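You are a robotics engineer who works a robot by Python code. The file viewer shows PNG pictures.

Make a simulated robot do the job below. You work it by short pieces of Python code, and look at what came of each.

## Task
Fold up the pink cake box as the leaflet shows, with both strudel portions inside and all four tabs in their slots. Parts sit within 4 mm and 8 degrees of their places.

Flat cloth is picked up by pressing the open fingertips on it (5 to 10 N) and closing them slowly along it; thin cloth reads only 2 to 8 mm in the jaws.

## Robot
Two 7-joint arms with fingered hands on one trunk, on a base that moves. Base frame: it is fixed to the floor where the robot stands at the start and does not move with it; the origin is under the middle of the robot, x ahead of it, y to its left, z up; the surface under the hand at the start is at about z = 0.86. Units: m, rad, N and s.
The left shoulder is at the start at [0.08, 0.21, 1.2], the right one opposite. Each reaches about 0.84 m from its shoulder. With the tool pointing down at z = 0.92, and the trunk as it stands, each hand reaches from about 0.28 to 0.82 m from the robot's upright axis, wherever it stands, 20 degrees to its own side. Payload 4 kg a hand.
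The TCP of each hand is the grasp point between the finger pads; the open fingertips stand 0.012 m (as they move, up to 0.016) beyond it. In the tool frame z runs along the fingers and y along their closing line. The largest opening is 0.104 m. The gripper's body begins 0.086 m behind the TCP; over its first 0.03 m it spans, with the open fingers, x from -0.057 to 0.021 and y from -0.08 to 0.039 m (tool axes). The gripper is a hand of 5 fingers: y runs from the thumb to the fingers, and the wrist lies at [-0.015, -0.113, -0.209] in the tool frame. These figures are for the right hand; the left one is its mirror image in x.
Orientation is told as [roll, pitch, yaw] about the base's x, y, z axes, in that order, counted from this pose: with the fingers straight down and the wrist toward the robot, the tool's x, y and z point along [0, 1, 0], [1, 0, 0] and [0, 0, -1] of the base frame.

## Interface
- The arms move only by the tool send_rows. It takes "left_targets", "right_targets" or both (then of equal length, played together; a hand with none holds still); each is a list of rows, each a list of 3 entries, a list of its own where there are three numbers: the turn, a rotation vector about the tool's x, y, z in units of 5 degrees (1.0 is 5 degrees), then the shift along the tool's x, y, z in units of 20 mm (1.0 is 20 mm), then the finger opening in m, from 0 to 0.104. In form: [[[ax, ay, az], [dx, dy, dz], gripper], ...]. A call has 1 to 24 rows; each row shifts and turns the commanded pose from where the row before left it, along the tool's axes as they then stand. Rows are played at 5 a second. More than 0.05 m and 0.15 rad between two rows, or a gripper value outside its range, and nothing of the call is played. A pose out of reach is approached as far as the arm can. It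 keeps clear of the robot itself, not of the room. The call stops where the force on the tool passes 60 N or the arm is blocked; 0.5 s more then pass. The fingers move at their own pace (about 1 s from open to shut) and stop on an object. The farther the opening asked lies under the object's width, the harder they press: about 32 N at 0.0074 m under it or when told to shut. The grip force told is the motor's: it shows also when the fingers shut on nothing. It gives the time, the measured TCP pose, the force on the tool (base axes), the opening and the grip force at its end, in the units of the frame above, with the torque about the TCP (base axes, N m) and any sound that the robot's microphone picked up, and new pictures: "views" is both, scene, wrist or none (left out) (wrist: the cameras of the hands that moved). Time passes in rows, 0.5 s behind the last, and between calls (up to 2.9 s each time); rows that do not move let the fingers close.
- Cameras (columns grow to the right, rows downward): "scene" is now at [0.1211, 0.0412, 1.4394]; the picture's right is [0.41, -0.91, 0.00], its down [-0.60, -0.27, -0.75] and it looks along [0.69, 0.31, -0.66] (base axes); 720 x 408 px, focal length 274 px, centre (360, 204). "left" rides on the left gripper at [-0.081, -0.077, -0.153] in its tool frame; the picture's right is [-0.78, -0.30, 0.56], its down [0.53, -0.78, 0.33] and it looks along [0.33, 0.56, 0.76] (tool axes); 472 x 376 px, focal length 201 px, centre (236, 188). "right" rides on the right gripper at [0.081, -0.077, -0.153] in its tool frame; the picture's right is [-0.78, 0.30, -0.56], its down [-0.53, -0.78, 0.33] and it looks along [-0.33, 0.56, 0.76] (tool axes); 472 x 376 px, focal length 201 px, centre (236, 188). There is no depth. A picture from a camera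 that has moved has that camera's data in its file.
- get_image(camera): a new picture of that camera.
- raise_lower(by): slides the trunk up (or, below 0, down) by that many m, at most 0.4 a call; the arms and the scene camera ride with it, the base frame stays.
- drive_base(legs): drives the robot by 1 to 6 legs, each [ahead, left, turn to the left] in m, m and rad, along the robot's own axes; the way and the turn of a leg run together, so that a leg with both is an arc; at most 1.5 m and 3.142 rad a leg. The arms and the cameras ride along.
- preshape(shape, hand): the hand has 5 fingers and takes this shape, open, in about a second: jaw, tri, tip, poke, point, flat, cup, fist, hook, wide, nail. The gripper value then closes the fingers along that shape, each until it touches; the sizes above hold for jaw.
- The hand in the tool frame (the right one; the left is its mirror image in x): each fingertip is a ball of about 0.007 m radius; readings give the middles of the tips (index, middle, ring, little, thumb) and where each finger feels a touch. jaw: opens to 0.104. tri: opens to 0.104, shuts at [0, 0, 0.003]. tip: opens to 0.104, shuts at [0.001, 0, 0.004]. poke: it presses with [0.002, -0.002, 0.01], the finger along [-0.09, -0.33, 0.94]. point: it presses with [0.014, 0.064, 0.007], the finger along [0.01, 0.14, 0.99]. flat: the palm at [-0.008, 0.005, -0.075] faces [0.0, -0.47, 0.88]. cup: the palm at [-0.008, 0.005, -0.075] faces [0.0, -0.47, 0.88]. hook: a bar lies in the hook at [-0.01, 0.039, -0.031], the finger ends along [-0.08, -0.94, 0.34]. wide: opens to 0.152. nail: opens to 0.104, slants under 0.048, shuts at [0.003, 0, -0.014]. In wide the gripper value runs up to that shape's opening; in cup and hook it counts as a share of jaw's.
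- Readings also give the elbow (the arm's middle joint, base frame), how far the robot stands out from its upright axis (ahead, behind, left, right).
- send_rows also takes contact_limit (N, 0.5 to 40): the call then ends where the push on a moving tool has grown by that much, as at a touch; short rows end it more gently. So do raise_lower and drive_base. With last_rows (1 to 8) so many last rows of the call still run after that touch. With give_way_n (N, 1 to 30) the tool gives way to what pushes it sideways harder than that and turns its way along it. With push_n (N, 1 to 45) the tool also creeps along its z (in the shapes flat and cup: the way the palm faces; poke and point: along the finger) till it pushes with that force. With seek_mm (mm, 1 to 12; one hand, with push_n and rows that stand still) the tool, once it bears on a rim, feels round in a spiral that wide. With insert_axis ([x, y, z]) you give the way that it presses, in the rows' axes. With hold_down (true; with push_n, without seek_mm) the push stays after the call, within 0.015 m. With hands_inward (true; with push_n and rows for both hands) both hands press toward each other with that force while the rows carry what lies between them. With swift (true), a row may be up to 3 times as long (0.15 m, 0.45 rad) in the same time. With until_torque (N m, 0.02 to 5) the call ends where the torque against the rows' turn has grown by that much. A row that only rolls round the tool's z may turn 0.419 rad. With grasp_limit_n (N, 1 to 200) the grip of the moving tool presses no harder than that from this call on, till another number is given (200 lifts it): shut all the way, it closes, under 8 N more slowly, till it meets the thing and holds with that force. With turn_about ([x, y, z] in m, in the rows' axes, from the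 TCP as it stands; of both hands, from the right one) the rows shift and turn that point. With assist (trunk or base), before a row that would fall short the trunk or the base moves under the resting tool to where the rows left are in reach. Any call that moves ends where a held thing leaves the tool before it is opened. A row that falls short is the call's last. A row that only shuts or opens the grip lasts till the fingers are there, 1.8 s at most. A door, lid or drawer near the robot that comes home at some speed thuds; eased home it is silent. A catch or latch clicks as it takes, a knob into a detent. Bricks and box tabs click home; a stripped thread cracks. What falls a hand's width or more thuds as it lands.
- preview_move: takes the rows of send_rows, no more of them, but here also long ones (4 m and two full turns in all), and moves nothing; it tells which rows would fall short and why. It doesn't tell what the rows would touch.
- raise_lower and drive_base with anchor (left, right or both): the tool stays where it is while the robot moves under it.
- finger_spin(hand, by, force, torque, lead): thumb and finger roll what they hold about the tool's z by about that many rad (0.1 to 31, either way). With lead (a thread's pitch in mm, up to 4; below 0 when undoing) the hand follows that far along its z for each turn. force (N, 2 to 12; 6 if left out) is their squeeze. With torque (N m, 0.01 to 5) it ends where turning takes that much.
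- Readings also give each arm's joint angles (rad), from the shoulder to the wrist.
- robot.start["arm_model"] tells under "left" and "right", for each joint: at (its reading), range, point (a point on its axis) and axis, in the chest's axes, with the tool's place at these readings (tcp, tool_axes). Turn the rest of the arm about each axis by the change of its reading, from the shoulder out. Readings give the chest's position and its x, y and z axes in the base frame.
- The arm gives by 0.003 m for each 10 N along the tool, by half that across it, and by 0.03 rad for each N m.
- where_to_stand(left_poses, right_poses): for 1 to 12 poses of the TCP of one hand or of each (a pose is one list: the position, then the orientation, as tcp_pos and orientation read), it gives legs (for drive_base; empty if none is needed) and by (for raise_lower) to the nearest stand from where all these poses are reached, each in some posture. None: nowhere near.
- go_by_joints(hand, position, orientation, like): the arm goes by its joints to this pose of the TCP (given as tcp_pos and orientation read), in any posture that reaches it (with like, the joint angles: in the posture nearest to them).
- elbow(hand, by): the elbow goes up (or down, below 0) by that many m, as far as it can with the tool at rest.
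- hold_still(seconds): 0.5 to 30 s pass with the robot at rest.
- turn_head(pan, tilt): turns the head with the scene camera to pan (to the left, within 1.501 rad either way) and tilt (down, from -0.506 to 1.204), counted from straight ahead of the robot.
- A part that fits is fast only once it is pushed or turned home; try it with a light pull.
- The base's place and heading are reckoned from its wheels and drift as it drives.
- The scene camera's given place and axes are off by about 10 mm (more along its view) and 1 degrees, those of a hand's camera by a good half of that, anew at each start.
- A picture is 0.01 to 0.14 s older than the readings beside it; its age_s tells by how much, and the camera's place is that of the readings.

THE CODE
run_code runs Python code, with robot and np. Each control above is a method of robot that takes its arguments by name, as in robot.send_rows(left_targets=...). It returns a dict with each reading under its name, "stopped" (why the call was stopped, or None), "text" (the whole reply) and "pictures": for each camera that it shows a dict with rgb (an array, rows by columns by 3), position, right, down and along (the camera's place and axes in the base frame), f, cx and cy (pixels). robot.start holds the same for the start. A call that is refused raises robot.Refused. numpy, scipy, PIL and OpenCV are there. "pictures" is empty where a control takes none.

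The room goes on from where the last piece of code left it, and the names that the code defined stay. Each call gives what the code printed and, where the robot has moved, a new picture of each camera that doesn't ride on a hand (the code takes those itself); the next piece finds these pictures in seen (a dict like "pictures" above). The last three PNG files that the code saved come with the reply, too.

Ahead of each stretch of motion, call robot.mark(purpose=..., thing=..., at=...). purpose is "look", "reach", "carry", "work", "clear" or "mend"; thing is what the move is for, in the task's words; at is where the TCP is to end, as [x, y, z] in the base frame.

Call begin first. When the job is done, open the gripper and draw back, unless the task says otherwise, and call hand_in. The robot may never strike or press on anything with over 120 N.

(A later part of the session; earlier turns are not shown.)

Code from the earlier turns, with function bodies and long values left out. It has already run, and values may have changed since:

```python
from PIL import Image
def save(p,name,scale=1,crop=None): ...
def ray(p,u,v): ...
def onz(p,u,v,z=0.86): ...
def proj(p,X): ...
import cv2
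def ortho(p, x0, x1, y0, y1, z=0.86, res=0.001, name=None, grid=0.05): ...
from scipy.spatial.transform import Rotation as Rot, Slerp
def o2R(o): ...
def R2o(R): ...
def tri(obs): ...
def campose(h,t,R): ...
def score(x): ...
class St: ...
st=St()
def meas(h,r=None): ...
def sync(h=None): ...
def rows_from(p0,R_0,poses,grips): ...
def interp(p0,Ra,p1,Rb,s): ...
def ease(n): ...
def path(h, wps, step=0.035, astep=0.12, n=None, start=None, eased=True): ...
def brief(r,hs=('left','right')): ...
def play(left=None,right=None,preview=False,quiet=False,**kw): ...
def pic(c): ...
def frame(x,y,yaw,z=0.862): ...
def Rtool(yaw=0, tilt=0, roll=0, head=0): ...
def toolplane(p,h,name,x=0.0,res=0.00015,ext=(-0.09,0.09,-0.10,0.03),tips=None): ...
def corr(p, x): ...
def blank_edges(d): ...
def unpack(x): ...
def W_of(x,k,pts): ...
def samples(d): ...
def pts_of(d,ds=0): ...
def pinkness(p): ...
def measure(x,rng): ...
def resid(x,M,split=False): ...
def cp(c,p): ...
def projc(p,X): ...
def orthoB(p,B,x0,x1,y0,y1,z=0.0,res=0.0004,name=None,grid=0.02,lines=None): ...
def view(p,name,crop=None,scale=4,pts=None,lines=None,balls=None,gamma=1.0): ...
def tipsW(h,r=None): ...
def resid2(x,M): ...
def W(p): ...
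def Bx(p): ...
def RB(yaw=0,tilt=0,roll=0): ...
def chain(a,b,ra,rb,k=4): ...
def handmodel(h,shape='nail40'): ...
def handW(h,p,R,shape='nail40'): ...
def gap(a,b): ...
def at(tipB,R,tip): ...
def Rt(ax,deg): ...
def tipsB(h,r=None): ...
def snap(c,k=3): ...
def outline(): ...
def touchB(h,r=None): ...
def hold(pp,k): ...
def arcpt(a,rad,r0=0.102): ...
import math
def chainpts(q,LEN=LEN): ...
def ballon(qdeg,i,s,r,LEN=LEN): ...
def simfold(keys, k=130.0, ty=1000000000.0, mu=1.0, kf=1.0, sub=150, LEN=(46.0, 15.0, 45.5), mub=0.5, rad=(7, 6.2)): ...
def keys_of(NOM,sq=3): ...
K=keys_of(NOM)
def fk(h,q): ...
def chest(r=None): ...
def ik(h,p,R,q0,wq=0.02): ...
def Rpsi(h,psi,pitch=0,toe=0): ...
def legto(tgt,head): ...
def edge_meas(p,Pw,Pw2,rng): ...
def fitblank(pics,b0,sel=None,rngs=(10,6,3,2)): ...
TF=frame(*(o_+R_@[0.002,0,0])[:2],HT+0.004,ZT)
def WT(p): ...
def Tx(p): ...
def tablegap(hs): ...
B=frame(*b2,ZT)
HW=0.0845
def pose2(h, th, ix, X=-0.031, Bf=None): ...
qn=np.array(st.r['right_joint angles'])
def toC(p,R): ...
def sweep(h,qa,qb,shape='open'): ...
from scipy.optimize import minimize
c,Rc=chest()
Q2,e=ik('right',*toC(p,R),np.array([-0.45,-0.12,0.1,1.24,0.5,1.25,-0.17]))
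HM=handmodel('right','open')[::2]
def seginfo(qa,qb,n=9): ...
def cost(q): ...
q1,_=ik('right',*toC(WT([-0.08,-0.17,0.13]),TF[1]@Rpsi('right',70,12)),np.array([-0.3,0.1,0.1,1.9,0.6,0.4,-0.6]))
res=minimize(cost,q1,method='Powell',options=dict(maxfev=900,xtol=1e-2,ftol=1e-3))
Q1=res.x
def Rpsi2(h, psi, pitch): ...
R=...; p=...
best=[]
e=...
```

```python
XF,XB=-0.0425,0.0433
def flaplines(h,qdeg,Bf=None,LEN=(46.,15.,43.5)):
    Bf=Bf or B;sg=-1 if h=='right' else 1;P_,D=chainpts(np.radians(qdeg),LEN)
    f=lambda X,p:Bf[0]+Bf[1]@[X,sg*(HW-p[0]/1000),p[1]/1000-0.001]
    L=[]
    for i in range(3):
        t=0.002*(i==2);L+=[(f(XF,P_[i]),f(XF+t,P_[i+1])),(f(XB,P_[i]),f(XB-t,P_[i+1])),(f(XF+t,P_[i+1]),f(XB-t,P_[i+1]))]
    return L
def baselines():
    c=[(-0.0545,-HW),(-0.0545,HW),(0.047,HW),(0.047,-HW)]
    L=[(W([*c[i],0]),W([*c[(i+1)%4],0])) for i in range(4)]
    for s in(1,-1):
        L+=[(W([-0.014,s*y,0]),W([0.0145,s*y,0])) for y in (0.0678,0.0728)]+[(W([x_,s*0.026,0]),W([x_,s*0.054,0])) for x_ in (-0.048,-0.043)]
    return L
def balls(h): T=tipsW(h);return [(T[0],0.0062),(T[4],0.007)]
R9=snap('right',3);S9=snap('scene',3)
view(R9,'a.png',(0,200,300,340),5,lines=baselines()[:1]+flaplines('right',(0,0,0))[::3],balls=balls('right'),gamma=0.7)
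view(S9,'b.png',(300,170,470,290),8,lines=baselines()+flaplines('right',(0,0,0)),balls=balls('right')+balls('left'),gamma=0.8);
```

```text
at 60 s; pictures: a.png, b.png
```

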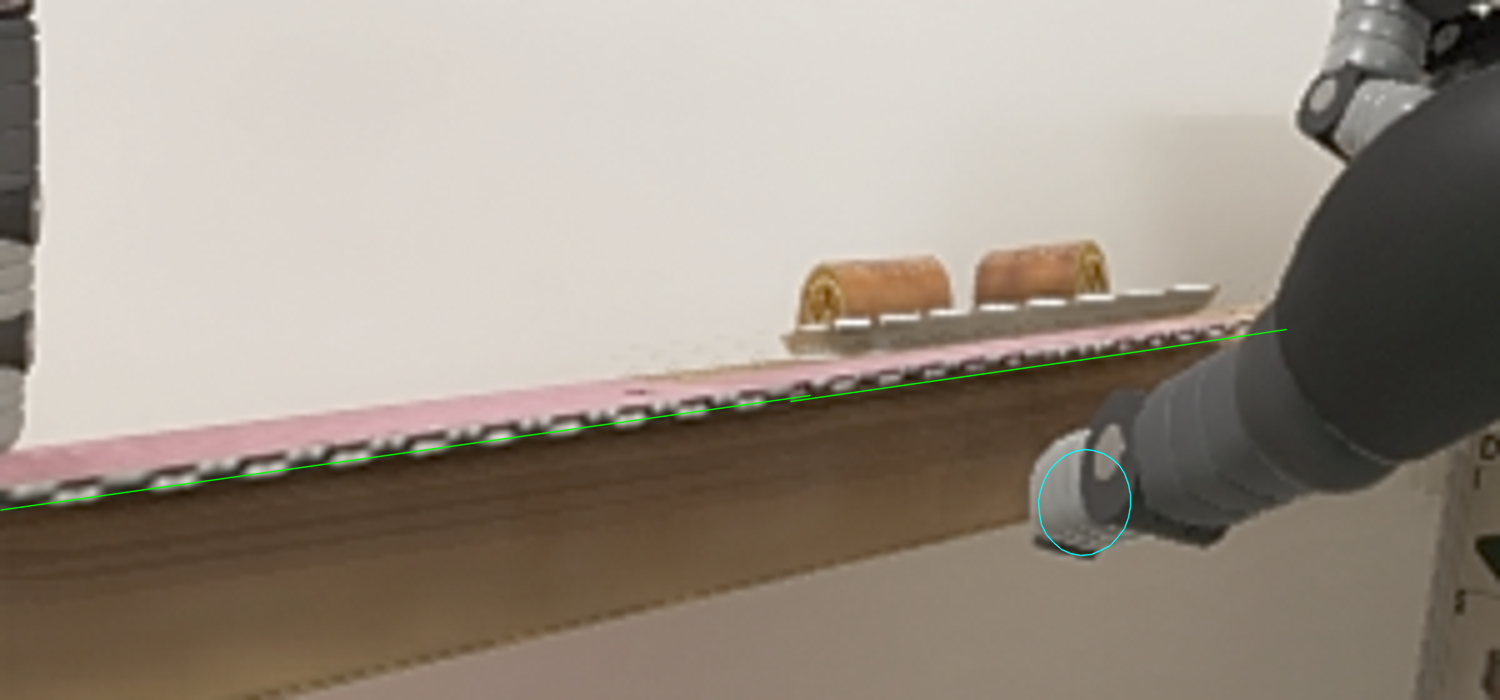

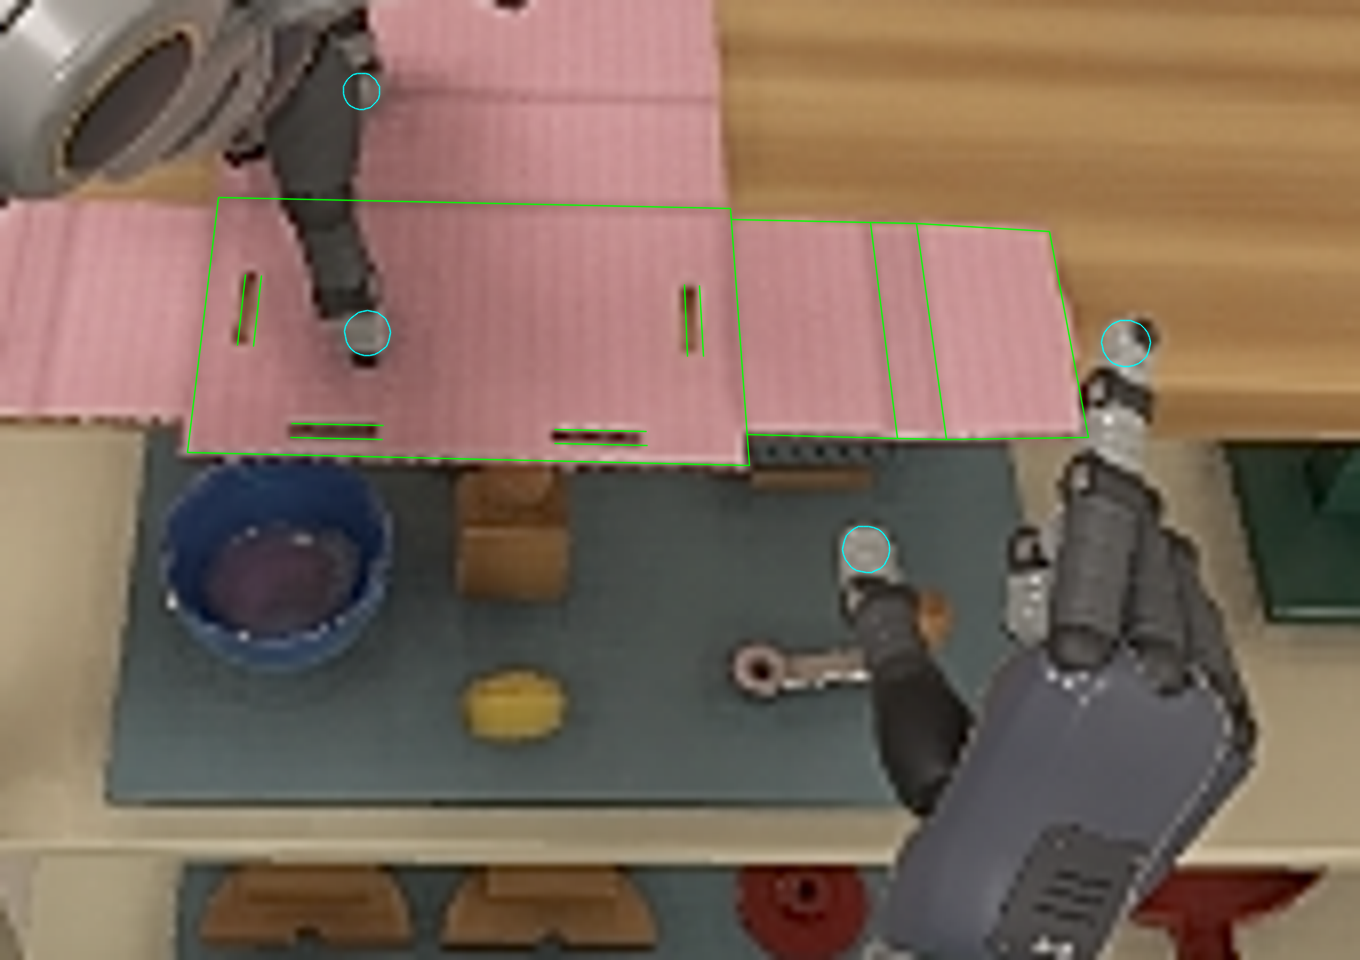

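```python
DZ={'right':0.002,'left':0.0}
def tipz(g): return np.interp(g,[0,0.03,0.06,0.104],[0.0035,0.007,0.007,0.002])
def pose3(h,th,ix,X=-0.030,pitch=None):
    sg=-1 if h=='right' else 1;th=np.array(th,float);ix=np.array(ix,float)
    v=ix-th;psi=np.degrees(np.arctan2(v[1],-v[0]))%360;m=(ix+th)/2000
    g=float(np.clip(np.linalg.norm(v)/1000-0.014,0,0.104))
    if pitch is None: pitch=np.interp(psi,[70,160],[0,25])
    R=B[1]@Rpsi2(h,psi,pitch)
    return W([X,sg*(HW-m[0]),m[1]-0.001+DZ[h]])-R[:,2]*tipz(g),R,g
def uz(h,Xb):
    sg=-1 if h=='right' else 1;Xb=np.array(Xb)
    return np.stack([(HW-sg*Xb[...,1])*1000,(Xb[...,2]+0.001-DZ[h])*1000,Xb[...,0]*1000],-1)
def far(th,psi,d=118): return th+d*np.array([-math.cos(math.radians(psi)),math.sin(math.radians(psi))])
def report(h,r):
    sg=-1 if h=='right' else 1
    T=uz(h,tipsB(h,r));F=np.array(r.get(h+'_mean force',r[h+'_wrist_force']))@B[1]
    print('thumb',T[4].round(1),'index',T[0].round(1),'F(u,z,X)',np.array([-sg*F[1],F[2],F[0]]).round(2),'tool tips',r[h+'_fingertips'][0],r[h+'_fingertips'][4])
    t=touchB(h,r)
    if t: print('touch',[None if q is None else uz(h,q).round(1) for q in t])
    print('q',r[h+'_joint angles'])
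th0=np.array([-36.,-13])
wps=[pose3('right',th0,far(th0,62),X=-0.036)]
for a_,X in ((0,-0.036),(10,-0.036),(22,-0.033),(36,-0.029),(50,-0.029)):
    th=ballon((a_,0,0),0,36,7);wps.append(pose3('right',th,far(th,62),X=X))
p1=path('right',wps[:1],step=0.015,eased=False);p2=path('right',wps[1:],step=0.006,start=wps[0][:2],eased=False)
pp=hold((p1[0]+p2[0],p1[1]+p2[1]),3);print(len(pp[0]))
robot.mark(purpose='work',thing='right side wall (fold up)',at=wps[-1][0].tolist())
r=play(right=pp);report('right',r)
R9=snap('right',2);S9=snap('scene',2);L9=snap('left',2)
view(R9,'a.png',(60,100,330,340),4.5,lines=baselines()[:1]+flaplines('right',(50,0,0)),balls=balls('right'),gamma=0.8)
view(L9,'b.png',None,2.6,lines=baselines()+flaplines('right',(50,0,0)));
```

```text
13
t 62.8 stopped: None
  right p [0.5169, 0.1977, 0.9389] o [1.572, -1.087, -1.222] F [1.0, -0.6, -0.7] T [-0.08, -0.05, 0.02] w 0.0965 gf 0.0
   left_mean force : [-0.54, 0.33, 12.24]
   left_still pressing with : 11
   left_touch : [[0.0024, 0.0553, 0.01], None, None, None, [0.0059, -0.06, 0.0078]]
   right_mean force : [-0.06, -0.69, -0.92]
   right_touch : [None, None, None, None, [0.0085, -0.0537, -0.0108]]
   right joints allow a turn about the tool's z of : [1.222, -1.396]
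thumb [-30.2  24.5 -28.8] index [-82.7 126.6 -28. ] F(u,z,X) [-0.63 -0.92 -0.29] tool tips [0.0001, 0.0567, 0.0031] [-0.001, -0.0581, 0.0024]
touch [None, None, None, None, array([-23.9,  32.8, -42. ])]
q [1.637, -0.838, -0.813, 1.381, 2.264, -1.246, -2.456]
at 63 s; pictures: scene, a.png, b.png
```

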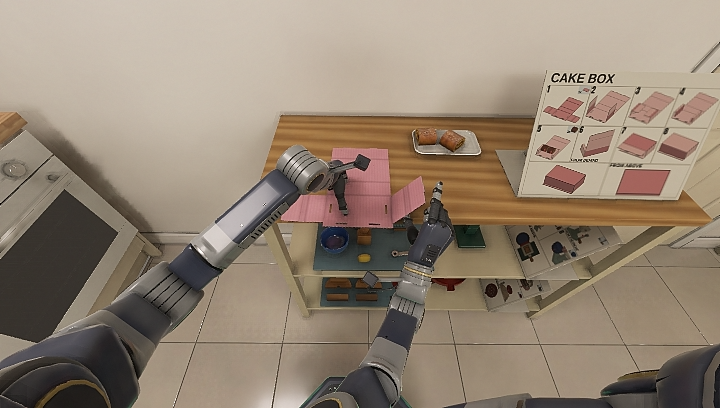

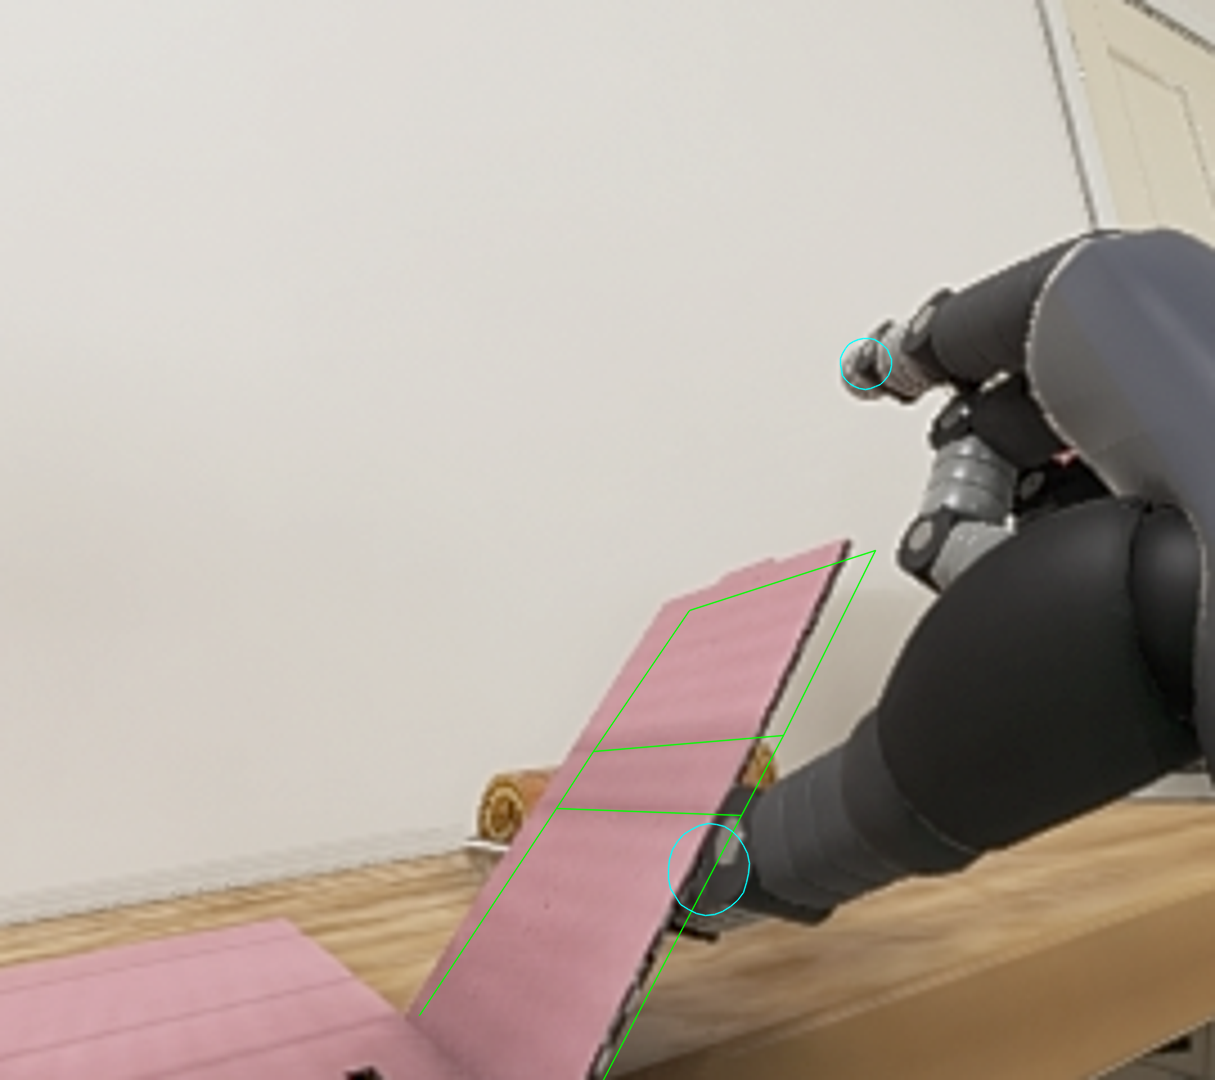

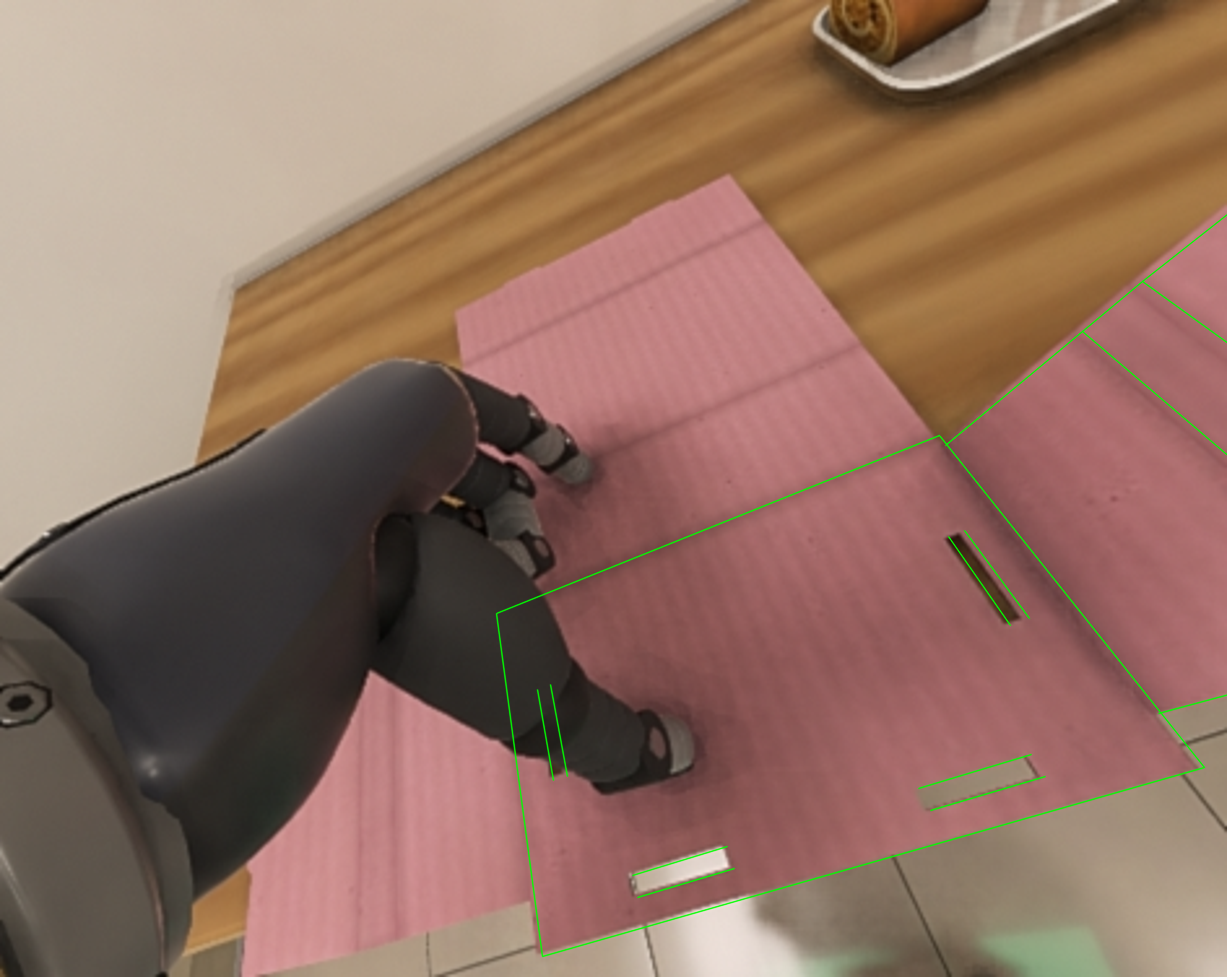

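```python
def profile(p,h,name=None,q=None,X=XF,ext=(-75,85,-15,125),res=0.16,gamma=0.8):
    sg=-1 if h=='right' else 1
    us=np.arange(ext[0],ext[1],res);us=us[::-1] if h=='right' else us
    zs=np.arange(ext[3],ext[2],-res);U,Z=np.meshgrid(us,zs)
    Pb=np.stack([np.full_like(U,X),sg*(HW-U/1000),Z/1000-0.001+DZ[h]],-1)
    uv=(proj(p,Pb@B[1].T+B[0])-0.5).astype('float32')
    im=cv2.remap(np.asarray(p['rgb']).astype('uint8'),uv[...,0],uv[...,1],cv2.INTER_CUBIC)
    im=np.ascontiguousarray((255*(im/255.)**gamma).astype('uint8'))
    T=lambda u,z:(int(round(abs(u-us[0])/res)),int(round((ext[3]-z)/res)))
    for u in range(int(np.ceil(ext[0]/10))*10,ext[1],10):
        cv2.putText(im,str(u),(T(u,0)[0]-10,14),0,0.45,(0,0,255),1)
        for z in range(int(np.ceil(ext[2]/10))*10,ext[3],10): cv2.circle(im,T(u,z),1,(0,0,255),-1)
    for z in range(int(np.ceil(ext[2]/10))*10,ext[3],10): cv2.putText(im,str(z),(2,T(0,z)[1]+4),0,0.45,(0,0,255),1)
    if q is not None:
        P_,_=chainpts(np.radians(q),(46,15,43.5))
        for a_,b_ in zip(P_,P_[1:]): cv2.line(im,T(*a_),T(*b_),(0,255,0),1,cv2.LINE_AA)
    Tp=uz(h,tipsB(h))
    for k_,rad in ((0,6.2),(4,7)): cv2.circle(im,T(*Tp[k_][:2]),int(rad/res),(0,255,255),1,cv2.LINE_AA)
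    if name: Image.fromarray(im).save(name)
    return im
def run(h,keys,step=0.007,astep=0.1,X=-0.030,k=3,preview=False,**kw):
    wps=[pose3(h,th,ix,X=X) for th,ix in keys]
    # pace by the faster fingertip
    cur=getattr(st,'key',None);poses=[];gs=[]
    ks=[cur]+[(np.array(a_,float),np.array(b_,float)) for a_,b_ in keys]
    Ls=[max(np.linalg.norm(b_[0]-a_[0]),np.linalg.norm(b_[1]-a_[1]),1e-3)/1000/step for a_,b_ in zip(ks,ks[1:])]
    C=np.r_[0,np.cumsum(Ls)];n=max(1,int(np.ceil(C[-1])))
    while True:
        out=[]
        for s in np.arange(1,n+1)/n*C[-1]:
            i=int(np.clip(np.searchsorted(C,s-1e-9)-1,0,len(Ls)-1));f=(s-C[i])/Ls[i]
            out.append(pose3(h,ks[i][0]+(ks[i+1][0]-ks[i][0])*f,ks[i][1]+(ks[i+1][1]-ks[i][1])*f,X=X))
        Rs=[st.cmd[h][1]]+[o[1] for o in out]
        if max(Rot.from_matrix(a_.T@b_).magnitude() for a_,b_ in zip(Rs,Rs[1:]))<0.135: break
        n+=1
    pp=([(o[0],o[1]) for o in out],[o[2] for o in out])
    if preview: return play(**{h:pp},preview=True)
    r=play(**{h:hold(pp,k)},**kw);st.key=ks[-1];print('rows',n);report(h,r);return r
th=ballon((50,0,0),0,36,7);st.key=(th,far(th,62))
t1=ballon((68,0,0),0,36,7);t2=ballon((84,0,0),0,35,7)
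robot.mark(purpose='work',thing='right side wall (fold up)',at=pose3('right',t2,[-22,99])[0].tolist())
r=run('right',[(t1,far(t1,68,95)),(t2,[-22,99])],step=0.012)
R9=snap('right',2);profile(R9,'right','a.png',q=(88,0,0));view(R9,'b.png',None,2.6);
```

```text
t 66.0 stopped: stopped in row 9 (right hand): the held thing left the tool; the commanded pose is now the measured one
  right p [0.4972, 0.234, 0.929] o [1.62, -1.414, -1.218] F [0.2, -0.1, 0.8] T [-0.01, -0.02, -0.01] w 0.0509 gf 0.0
   left_mean force : [1.3, 0.26, 11.78]
   left_still pressing with : 11
   left_touch : [[0.0024, 0.0534, 0.0099], None, None, None, [0.0049, -0.0617, 0.0082]]
   right_mean force : [0.75, -0.91, 0.09]
   right_touch : [None, None, None, None, [0.0059, -0.0382, 0.0008]]
   right joints allow a turn about the tool's z of : [1.571, -0.873]
   stopped in row 9 (right hand) : the held thing left the tool; the commanded pose is now the measured one
rows 6
thumb [-10.7  30.3 -33.8] index [-20.7  98.5 -33.6] F(u,z,X) [-1.11  0.09  0.4 ] tool tips [-0.0003, 0.0324, 0.0037] [-0.001, -0.0365, 0.0035]
touch [None, None, None, None, array([ -3.7,  29.7, -36.9])]
q [1.593, -0.761, -0.82, 1.332, 2.143, -1.367, -2.662]
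at 66 s; pictures: scene, a.png, b.png
```

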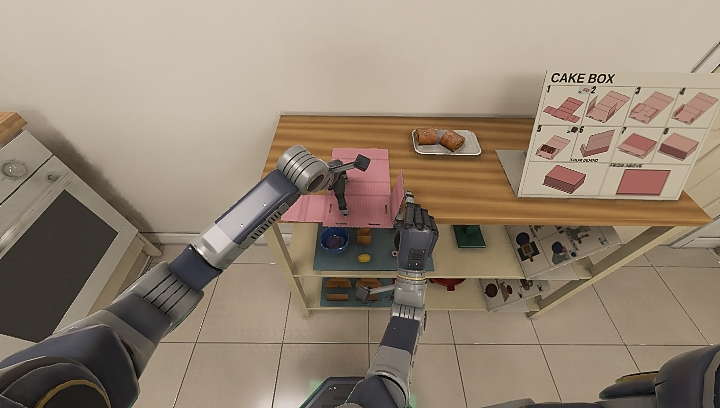

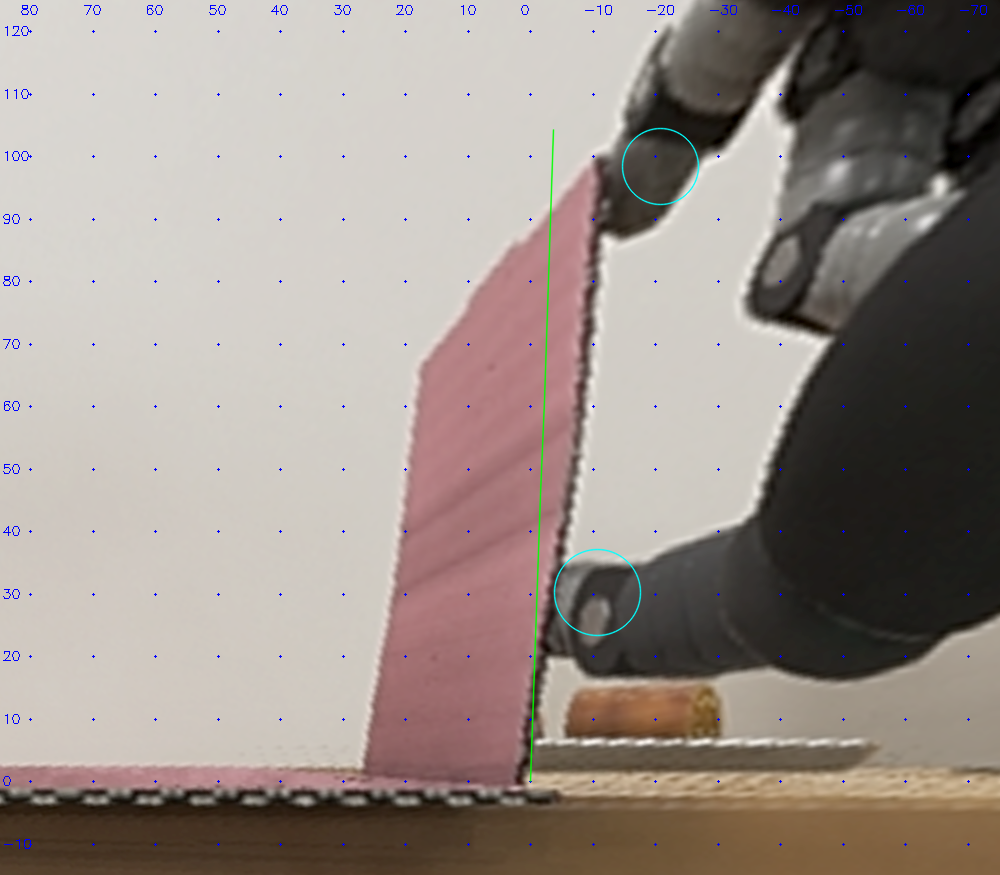

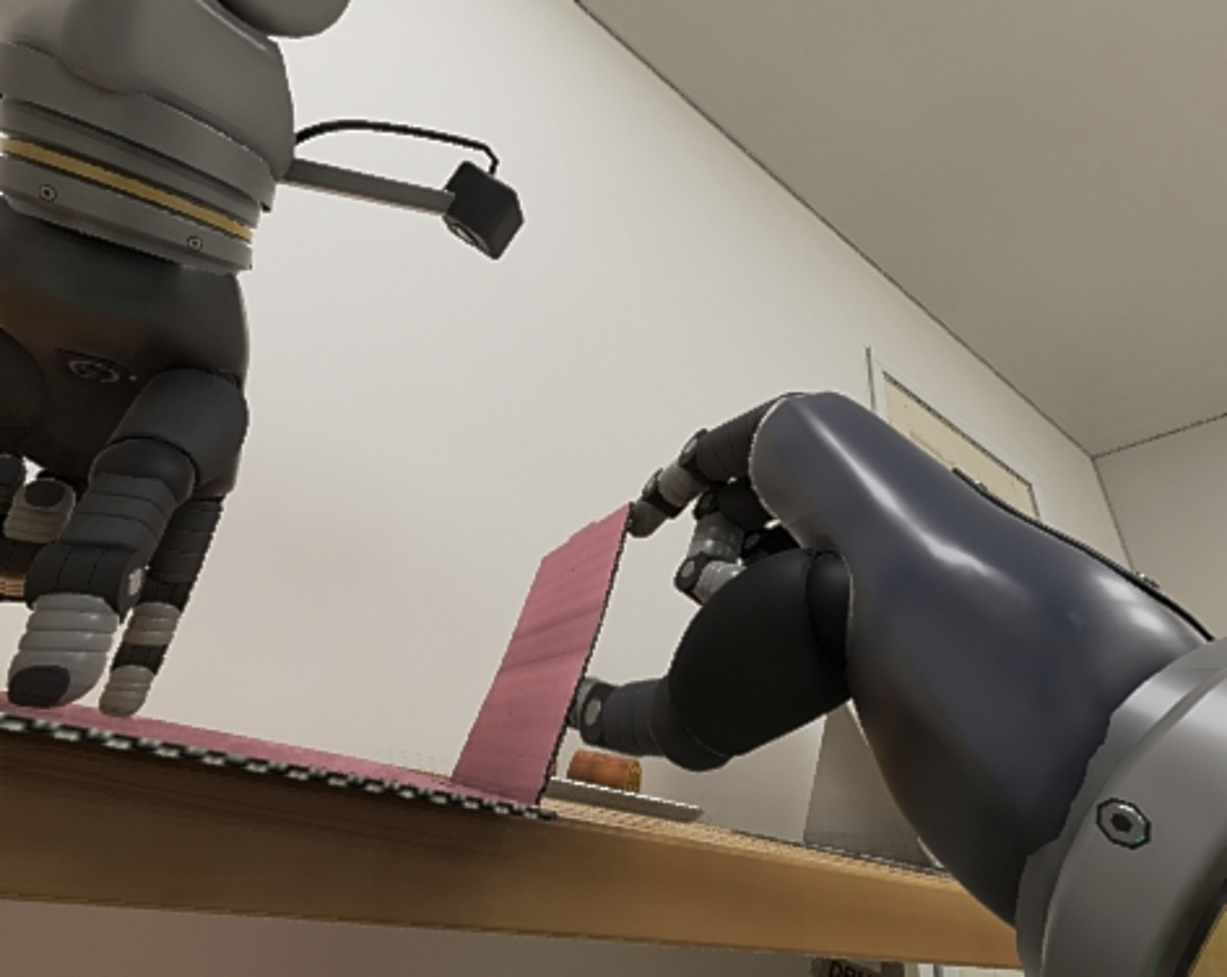

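```python
def tipz(g): return np.interp(g,[0,0.06,0.104],[0.0036,0.0036,0.002])
DZ['right']=0.0012
class Sim:
    def __init__(s,q,th,ix,k=64.,ty=0.7,mu=1.0,kf=1.0,mub=0.5,soft=1.0):
        s.q=np.radians(q).astype(float);s.k=k;s.ty=np.array([ty,ty*soft,ty*soft]);s.ty0=ty;s.q0=np.maximum(0,s.q-s.ty);s.mu=mu;s.kf=kf;s.mub=mub
        s.F=[np.array(th,float),np.array(ix,float)];s.c=[f.copy() for f in s.F];s.ft=[0,0,0];s.last=[None]*3;s.L=(46.,15.,45.5)
    def go(s,th,ix):
        b=[np.array(th,float),np.array(ix,float)];a=s.c;sub=int(max(np.linalg.norm(b[0]-a[0]),np.linalg.norm(b[1]-a[1]))*22)+40;kc=8.;rad=(7,6.2);LEN=s.L
        for it in range(sub):
            f=min(1,(it+1)/(sub-35));P_,D=chainpts(s.q,LEN);tau=np.zeros(3);info=[];Kq=np.eye(3)*(s.k+100)
            for j in range(3):
                if j<2:
                    tgt=a[j]+(b[j]-a[j])*f;best=None
                    for i in range(3):
                        sl=min(max((s.F[j]-P_[i])@D[i],0),LEN[i]-2*(i==2));c=P_[i]+sl*D[i];d_=math.hypot(*(s.F[j]-c))
                        if best is None or d_<best[0]: best=(d_,i,sl,c)
                    d_,i,sl,c=best;nn=(c-s.F[j])/d_;pen=rad[j]+1-d_;other=s.F[j];m=s.mu
                else:
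                    i,sl,c=2,LEN[2],P_[3];nn=np.array([0,1.]);pen=(1.0 if abs(c[0]-14.5)>1.5 else -1)-c[1] if c[0]>0 else -1;other=np.zeros(2);m=s.mub
                Fv=np.zeros(2)
                if pen>0:
                    N=kc*pen;tg=np.array([-nn[1],nn[0]])
                    if s.last[j] is not None:
                        i0,s0,o0,c0=s.last[j];s.ft[j]-=kc*0.5*((P_[i0]+s0*D[i0]-c0)-(other-o0))@tg
                    s.ft[j]=min(max(s.ft[j],-m*N),m*N);Fv=N*nn+s.ft[j]*tg;s.last[j]=(i,sl,other.copy(),c.copy())
                    J=np.zeros((2,3))
                    for h in range(i+1): r_=c-P_[h];J[:,h]=[r_[1],-r_[0]]
                    tau+=J.T@Fv;Kq+=kc*J.T@J;info.append((i,round(sl),round(float(N),1),round(float(s.ft[j]/N),1)))
                else: s.ft[j]=0;s.last[j]=None;info.append(None)
                if j<2: s.F[j]=s.F[j]+(s.kf*(tgt-s.F[j])-Fv)/(s.kf+2*kc) if pen>0 else s.F[j]+np.clip(tgt-s.F[j],-.1,.1)
            s.q0=np.clip(s.q0,s.q-s.ty,s.q+s.ty);s.ty=np.where(s.q0>0.05,s.ty0,s.ty)
            s.q=s.q+np.clip(0.4*np.linalg.solve(Kq,tau-s.k*(s.q-s.q0)),-0.01,0.01)
        s.c=b;s.info=info;return np.degrees(s.q).round(),info,P_[3].round()
PATH=[((-9,30),(-8,98)),((-8,30),(12,98)),((-8,29),(29,88)),((-8,28),(41,72)),((-8,27),(47,54)),((-8,25),(47,36)),((-8,23),(43,22)),((-8,22),(36,13)),((-7,21),(29,10)),((-6,20),(22,10)),((-5,20),(18,10))]
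for kw in [dict(),dict(mu=0.6),dict(ty=0.4,k=110),dict(soft=1.6)]:
    print(kw);s_=Sim((83,0,0),(-11.7,30),(-21,98),**kw)
    for k_ in PATH: print('  ',k_[1],*s_.go(*k_))
```

```text
{}
   (-8, 98) [85.  5.  4.] [(0, 31, 1.3, -0.2), (2, 37, 0.5, -1.0), None] [ -1. 106.]
   (12, 98) [90. 14.  9.] [(0, 30, 0.2, -0.8), (2, 37, 0.6, 1.0), None] [ 21. 103.]
   (29, 88) [93. 24. 17.] [None, (2, 34, 0.9, 0.1), None] [41. 92.]
   (41, 72) [94. 38. 29.] [None, (2, 31, 1.4, -0.2), None] [57. 72.]
   (47, 54) [95. 63. 27.] [None, (2, 28, 1.4, 0.1), None] [64. 47.]
   (47, 36) [98. 87. 25.] [None, (2, 25, 1.4, 0.4), None] [61. 22.]
   (43, 22) [103. 106.  22.] [None, (2, 23, 1.4, 0.8), None] [52.  2.]
   (36, 13) [101. 129.  -3.] [None, (2, 24, 7.4, 0.5), (2, 46, 3.6, -0.5)] [49.  1.]
   (29, 10) [ 95. 141.  -9.] [None, (2, 24, 9.7, 0.5), (2, 46, 4.6, -0.5)] [44.  0.]
   (22, 10) [ 88. 150. -12.] [(0, 21, 2.6, -0.3), (2, 24, 10.3, 0.4), (2, 46, 5.0, -0.5)] [38.  0.]
   (18, 10) [ 84. 156. -15.] [(0, 21, 4.6, -0.2), (2, 24, 10.8, 0.3), (2, 46, 5.4, -0.5)] [35.  0.]
{'mu': 0.6}
   (-8, 98) [85.  5.  4.] [(0, 31, 1.3, -0.2), (2, 37, 0.5, -0.6), None] [ -1. 106.]
   (12, 98) [89. 14. 10.] [(0, 30, 0.3, -0.6), (2, 37, 0.6, 0.6), None] [ 21. 102.]
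   (29, 88) [92. 25. 18.] [None, (2, 35, 0.9, 0.0), None] [41. 91.]
   (41, 72) [94. 39. 29.] [None, (2, 31, 1.4, -0.2), None] [56. 71.]
   (47, 54) [95. 63. 27.] [None, (2, 29, 1.4, 0.1), None] [63. 47.]
   (47, 36) [98. 87. 25.] [None, (2, 26, 1.4, 0.4), None] [61. 22.]
   (43, 22) [102. 106.  23.] [None, (2, 24, 1.3, 0.6), None] [52.  3.]
   (36, 13) [ 99. 128.   1.] [None, (2, 25, 6.5, 0.5), (2, 46, 3.3, -0.5)] [47.  1.]
   (29, 10) [ 92. 140.  -5.] [(0, 21, 0.2, -0.0), (2, 26, 8.8, 0.5), (2, 46, 4.5, -0.5)] [42.  0.]
   (22, 10) [ 86. 149.  -9.] [(0, 21, 3.1, -0.3), (2, 26, 9.7, 0.3), (2, 46, 5.0, -0.5)] [36.  0.]
   (18, 10) [ 83. 156. -12.] [(0, 22, 5.1, -0.2), (2, 25, 10.3, 0.2), (2, 46, 5.4, -0.5)] [34.  0.]
{'ty': 0.4, 'k': 110}
   (-8, 98) [86.  4.  3.] [(0, 31, 1.1, -0.2), (2, 37, 0.5, -1.0), None] [ -1. 106.]
   (12, 98) [93. 10.  7.] [None, (2, 37, 0.7, 1.0), None] [ 20. 104.]
   (29, 88) [97. 19. 14.] [None, (2, 34, 1.2, -0.7), None] [41. 94.]
   (41, 72) [95. 45. 17.] [None, (2, 30, 1.4, -0.4), None] [57. 73.]
   (47, 54) [96. 70. 15.] [None, (2, 28, 1.4, -0.0), None] [65. 48.]
   (47, 36) [99. 93. 14.] [None, (2, 25, 1.4, 0.4), None] [63. 22.]
   (43, 22) [104. 111.  13.] [None, (2, 22, 1.4, 0.7), None] [54.  2.]
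   (36, 13) [102. 129.  -4.] [None, (2, 23, 7.9, 0.5), (2, 46, 3.8, -0.5)] [50.  1.]
   (29, 10) [ 96. 139.  -8.] [None, (2, 23, 10.4, 0.5), (2, 46, 4.9, -0.5)] [45.  0.]
   (22, 10) [ 89. 148. -10.] [(0, 21, 2.3, -0.2), (2, 23, 10.9, 0.4), (2, 46, 5.3, -0.5)] [38.  0.]
   (18, 10) [ 85. 153. -13.] [(0, 21, 4.3, -0.2), (2, 23, 11.5, 0.3), (2, 46, 5.7, -0.5)] [36.  0.]
{'soft': 1.6}
   (-8, 98) [85.  5.  4.] [(0, 31, 1.3, -0.2), (2, 37, 0.5, -1.0), None] [ -1. 106.]
   (12, 98) [90. 14.  9.] [(0, 30, 0.2, -0.8), (2, 37, 0.6, 1.0), None] [ 21. 103.]
   (29, 88) [93. 24. 17.] [None, (2, 34, 0.9, 0.1), None] [41. 92.]
   (41, 72) [94. 38. 29.] [None, (2, 31, 1.4, -0.2), None] [57. 72.]
   (47, 54) [97. 52. 39.] [None, (2, 28, 1.9, -0.0), None] [64. 47.]
   (47, 36) [98. 86. 25.] [None, (2, 25, 1.4, 0.4), None] [61. 22.]
   (43, 22) [103. 106.  22.] [None, (2, 23, 1.4, 0.8), None] [52.  2.]
   (36, 13) [101. 129.  -3.] [None, (2, 24, 7.3, 0.5), (2, 46, 3.6, -0.5)] [49.  1.]
   (29, 10) [ 95. 141.  -9.] [None, (2, 24, 9.7, 0.5), (2, 46, 4.6, -0.5)] [43.  0.]
   (22, 10) [ 88. 150. -11.] [(0, 21, 2.6, -0.3), (2, 24, 10.3, 0.4), (2, 46, 5.0, -0.5)] [38.  0.]
   (18, 10) [ 84. 156. -15.] [(0, 21, 4.6, -0.2), (2, 24, 10.8, 0.3), (2, 46, 5.4, -0.5)] [35.  0.]
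at 66 s; pictures: none, as the robot has not moved
```

```python
class Sim:
    def __init__(s,q,th,ix,k=64.,ty=0.7,mu=1.0,kf=1.0,mub=0.5,soft=1.0):
        s.q=np.radians(q).astype(float);s.k=k;s.ty=np.array([ty,ty*soft,ty*soft]);s.ty0=ty;s.q0=np.maximum(0,s.q-s.ty);s.mu=mu;s.kf=kf;s.mub=mub
        s.F=[np.array(th,float),np.array(ix,float)];s.c=[f.copy() for f in s.F];s.ft=[0,0,0];s.last=[None]*3;s.L=(46.,15.,45.5);s.psi=None
    def go(s,th,ix):
        b=[np.array(th,float),np.array(ix,float)];a=s.c;sub=int(max(np.linalg.norm(b[0]-a[0]),np.linalg.norm(b[1]-a[1]))*22)+40;kc=8.;rad=(7,6.2);LEN=s.L
        for it in range(sub):
            f=min(1,(it+1)/(sub-35));P_,D=chainpts(s.q,LEN);tau=np.zeros(3);info=[];Kq=np.eye(3)*(s.k+100)
            v=(a[1]+(b[1]-a[1])*f)-(a[0]+(b[0]-a[0])*f);psi=math.atan2(v[1],-v[0])%(2*math.pi);dps=0 if s.psi is None else psi-s.psi;s.psi=psi
            for j in range(3):
                if j<2:
                    tgt=a[j]+(b[j]-a[j])*f;best=None
                    for i in range(3):
                        sl=min(max((s.F[j]-P_[i])@D[i],0),LEN[i]-2*(i==2));c=P_[i]+sl*D[i];d_=math.hypot(*(s.F[j]-c))
                        if best is None or d_<best[0]: best=(d_,i,sl,c)
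                    d_,i,sl,c=best;nn=(c-s.F[j])/d_;pen=rad[j]+1-d_;other=s.F[j];m=s.mu;spin=dps*(rad[j]+1)
                else:
                    i,sl,c=2,LEN[2],P_[3];nn=np.array([0,1.]);pen=(1.0 if abs(c[0]-14.5)>1.5 else -1)-c[1] if c[0]>0 else -1;other=np.zeros(2);m=s.mub;spin=0
                Fv=np.zeros(2)
                if pen>0:
                    N=kc*pen;tg=np.array([-nn[1],nn[0]])
                    if s.last[j] is not None:
                        i0,s0,o0,c0=s.last[j];s.ft[j]-=kc*0.5*(((P_[i0]+s0*D[i0]-c0)-(other-o0))@tg+spin)
                    s.ft[j]=min(max(s.ft[j],-m*N),m*N);Fv=N*nn+s.ft[j]*tg;s.last[j]=(i,sl,other.copy(),c.copy())
                    J=np.zeros((2,3))
                    for h in range(i+1): r_=c-P_[h];J[:,h]=[r_[1],-r_[0]]
                    tau+=J.T@Fv;Kq+=kc*J.T@J;info.append((i,round(float((other-P_[i])@D[i]) if j<2 else sl),round(float(N),1),round(float(s.ft[j]/N),1)))
                else: s.ft[j]=0;s.last[j]=None;info.append(None)
                if j<2: s.F[j]=s.F[j]+(s.kf*(tgt-s.F[j])-Fv)/(s.kf+2*kc) if pen>0 else s.F[j]+np.clip(tgt-s.F[j],-.1,.1)
            s.q0=np.clip(s.q0,s.q-s.ty,s.q+s.ty);s.ty=np.where(s.q0>0.05,s.ty0,s.ty)
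            s.q=s.q+np.clip(0.4*np.linalg.solve(Kq,tau-s.k*(s.q-s.q0)),-0.01,0.01)
        s.c=b;s.info=info;return np.degrees(s.q).round(),info,P_[3].round()
PATH=[((-9,30),(-9,101)),((-8,30),(14,102)),((-8,29),(33,91)),((-8,28),(45,74)),((-8,27),(49,55)),((-8,25),(47,37)),((-8,23),(43,23)),((-8,22),(37,14)),((-7,21),(29,10)),((-6,20),(22,10)),((-5,20),(18,10))]
for kw in [dict(),dict(mu=0.6),dict(ty=0.4,k=110),dict(soft=1.6)]:
    print(kw);s_=Sim((83,0,0),(-11.7,30),(-21,98),**kw)
    for k_ in PATH: print('  ',k_[1],*s_.go(*k_))
```

```text
{}
   (-9, 101) [85.  4.  3.] [(0, 32, 1.2, -0.9), (2, 39, 0.4, 1.0), None] [ -2. 106.]
   (14, 102) [90. 14.  9.] [(0, 30, 0.2, -0.8), (2, 42, 0.6, 1.0), None] [ 21. 102.]
   (33, 91) [90. 27. 20.] [None, (2, 40, 0.9, 0.0), None] [41. 90.]
   (45, 74) [89. 41. 33.] [(0, 28, 0.2, -1.0), (2, 39, 1.3, -0.3), None] [53. 71.]
   (49, 55) [87. 64. 34.] [(0, 29, 1.2, -1.0), (2, 38, 1.4, -0.4), None] [56. 49.]
   (47, 37) [86. 86. 34.] [(0, 27, 1.7, -1.0), (2, 38, 1.4, -0.4), None] [52. 29.]
   (43, 23) [ 86. 104.  32.] [(0, 25, 1.5, -1.0), (2, 37, 1.3, -0.2), None] [46. 13.]
   (37, 14) [ 85. 116.  31.] [(0, 24, 1.6, -1.0), (2, 37, 1.3, -0.1), None] [38.  4.]
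   (29, 10) [ 83. 120.  36.] [(0, 25, 3.4, -0.9), (2, 37, 3.8, -0.2), (2, 46, 2.0, -0.5)] [31.  1.]
   (22, 10) [ 81. 110.  56.] [(0, 25, 4.7, -0.9), (2, 37, 5.4, -0.1), (2, 46, 2.9, -0.5)] [25.  1.]
   (18, 10) [ 83. 100.  75.] [(0, 25, 4.8, -1.0), (2, 36, 5.4, 0.0), (2, 46, 3.0, -0.5)] [19.  1.]
{'mu': 0.6}
   (-9, 101) [85.  4.  3.] [(0, 31, 1.2, -0.6), (2, 40, 0.4, 0.6), None] [ -2. 106.]
   (14, 102) [89. 14. 10.] [(0, 30, 0.4, -0.6), (2, 42, 0.6, 0.6), None] [ 21. 102.]
   (33, 91) [90. 27. 21.] [(0, 29, 0.1, -0.6), (2, 41, 0.9, -0.1), None] [40. 90.]
   (45, 74) [89. 41. 33.] [(0, 28, 0.4, -0.6), (2, 40, 1.3, -0.3), None] [53. 71.]
   (49, 55) [87. 64. 35.] [(0, 28, 1.3, -0.6), (2, 39, 1.4, -0.5), None] [56. 49.]
   (47, 37) [85. 85. 35.] [(0, 27, 1.9, -0.6), (2, 38, 1.4, -0.5), None] [52. 29.]
   (43, 23) [ 85. 103.  33.] [(0, 25, 1.7, -0.6), (2, 38, 1.3, -0.2), None] [45. 14.]
   (37, 14) [ 85. 116.  32.] [(0, 24, 1.7, -0.6), (2, 38, 1.3, -0.2), None] [38.  4.]
   (29, 10) [ 82. 120.  38.] [(0, 24, 3.5, -0.6), (2, 38, 3.5, -0.2), (2, 46, 1.7, -0.5)] [31.  1.]
   (22, 10) [ 81. 109.  58.] [(0, 24, 4.7, -0.6), (2, 37, 5.0, -0.2), (2, 46, 2.5, -0.5)] [24.  1.]
   (18, 10) [83. 99. 76.] [(0, 23, 4.9, -0.6), (2, 36, 4.9, -0.0), (2, 46, 2.6, -0.5)] [19.  1.]
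{'ty': 0.4, 'k': 110}
   (-9, 101) [86.  3.  2.] [(0, 32, 1.0, -1.0), (2, 39, 0.5, 1.0), None] [ -2. 106.]
   (14, 102) [93. 10.  7.] [None, (2, 41, 0.7, 1.0), None] [ 21. 103.]
   (33, 91) [94. 22. 18.] [None, (2, 40, 1.2, -0.7), None] [42. 92.]
   (45, 74) [90. 52. 18.] [(0, 28, 0.2, -1.0), (2, 39, 1.3, -0.5), None] [54. 71.]
   (49, 55) [87. 76. 18.] [(0, 29, 1.2, -1.0), (2, 38, 1.3, -0.7), None] [58. 49.]
   (47, 37) [86. 97. 19.] [(0, 27, 1.7, -1.0), (2, 37, 1.3, -0.7), None] [54. 29.]
   (43, 23) [ 86. 114.  18.] [(0, 25, 1.4, -1.0), (2, 37, 1.3, -0.4), None] [47. 13.]
   (37, 14) [ 86. 126.  17.] [(0, 24, 1.4, -1.0), (2, 37, 1.3, -0.4), None] [39.  3.]
   (29, 10) [ 82. 134.  17.] [(0, 25, 3.6, -0.9), (2, 37, 4.4, -0.3), (2, 46, 2.6, -0.5)] [33.  1.]
   (22, 10) [ 77. 135.  21.] [(0, 25, 6.0, -0.8), (2, 37, 6.7, -0.5), (2, 46, 4.2, -0.5)] [30.  0.]
   (18, 10) [ 76. 125.  38.] [(0, 26, 7.0, -0.8), (2, 36, 8.2, -0.4), (2, 46, 5.1, -0.5)] [27.  0.]
{'soft': 1.6}
   (-9, 101) [85.  4.  3.] [(0, 32, 1.2, -0.9), (2, 39, 0.4, 1.0), None] [ -2. 106.]
   (14, 102) [90. 14.  9.] [(0, 30, 0.2, -0.8), (2, 42, 0.6, 1.0), None] [ 21. 102.]
   (33, 91) [90. 27. 20.] [None, (2, 40, 0.9, 0.0), None] [41. 90.]
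   (45, 74) [90. 41. 33.] [(0, 28, 0.2, -1.0), (2, 39, 1.3, -0.2), None] [53. 71.]
   (49, 55) [89. 54. 45.] [(0, 28, 0.5, -1.0), (2, 38, 1.7, -0.2), None] [56. 49.]
   (47, 37) [86. 82. 38.] [(0, 26, 1.8, -0.4), (2, 38, 1.6, -0.4), None] [52. 29.]
   (43, 23) [ 86. 104.  32.] [(0, 25, 1.5, -1.0), (2, 37, 1.3, -0.2), None] [46. 13.]
   (37, 14) [ 85. 116.  31.] [(0, 24, 1.6, -1.0), (2, 37, 1.3, -0.1), None] [38.  4.]
   (29, 10) [ 83. 120.  36.] [(0, 25, 3.4, -0.9), (2, 37, 3.8, -0.2), (2, 46, 2.0, -0.5)] [31.  1.]
   (22, 10) [ 79. 115.  49.] [(0, 25, 5.2, -0.9), (2, 37, 5.8, -0.3), (2, 46, 3.2, -0.5)] [26.  1.]
   (18, 10) [ 79. 109.  61.] [(0, 26, 6.2, -0.8), (2, 37, 6.7, -0.2), (2, 46, 4.0, -0.5)] [22.  0.]
at 66 s; pictures: none, as the robot has not moved
```

```python
OFF={'right':np.array([-0.0015,0.016]),'left':np.array([-0.001,0.0155])}
def pose3(h,th,ix,X=-0.030,pitch=None):
    sg=-1 if h=='right' else 1;th=np.array(th,float);ix=np.array(ix,float)
    v=ix-th;psi=np.degrees(np.arctan2(v[1],-v[0]))%360;m=(ix+th)/2000
    g=float(np.clip(np.linalg.norm(v)/1000-OFF[h][1],0,0.104))
    if pitch is None: pitch=np.interp(psi,[70,160],[0,25])
    R=B[1]@Rpsi2(h,psi,pitch)
    return W([X,sg*(HW-m[0]),m[1]-0.001+DZ[h]])-R[:,2]*tipz(g)-R[:,1]*OFF[h][0],R,g
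T=uz('right',tipsB('right'));st.key=(T[4][:2],T[0][:2]);print(st.key)
run('right',PATH,X=-0.027,step=0.014,preview=True)
robot.mark(purpose='work',thing='right side wall (fold the rim in)',at=pose3('right',(-8,29),(32,89))[0].tolist())
r=run('right',[((-10,30),(-9,99.5)),((-9,30),(13,99.5)),((-8.5,29),(32,89))],X=-0.027,step=0.008)
R9=snap('right',2);profile(R9,'right','a.png',q=(90,27,20));S9=snap('scene',2);view(S9,'b.png',(300,140,470,270),7,lines=baselines());
```

```text
(array([-10.6547,  31.1187]), array([-20.7121,  99.2842]))
every row is in reach
right fingertips at the last pose, as now bent (base frame): [[0.489, 0.287, 0.863], [0.456, 0.252, 0.905], [0.454, 0.256, 0.923], [0.451, 0.26, 0.934], [0.508, 0.23, 0.889]]
t 70.9 stopped: None
  right p [0.4941, 0.2621, 0.9227] o [-1.317, -0.979, 1.922] F [-0.3, 0.2, -0.1] T [0.03, -0.02, 0.01] w 0.0572 gf 0.1
   left_mean force : [1.08, 1.1, 11.01]
   left_still pressing with : 11
   left_touch : [[0.0025, 0.0543, 0.0103], None, None, None, [0.005, -0.061, 0.008]]
   right_mean force : [0.09, -0.18, 0.54]
   right_touch : [[0.006, 0.0354, 0.0065], None, None, None, None]
   right joints allow a turn about the tool's z of : [2.269, -4.363]
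rows 7
thumb [ -6.5  30.4 -27.6] index [ 32.3  89.3 -25. ] F(u,z,X) [-0.2   0.54  0.02] tool tips [-0.0004, 0.0348, 0.0059] [0.001, -0.0357, 0.0034]
touch [array([ 37.9,  86.2, -26.1]), None, None, None, None]
q [1.456, -0.525, -0.906, 1.559, 1.717, -1.248, -2.73]
at 72 s; pictures: scene, a.png, b.png
```

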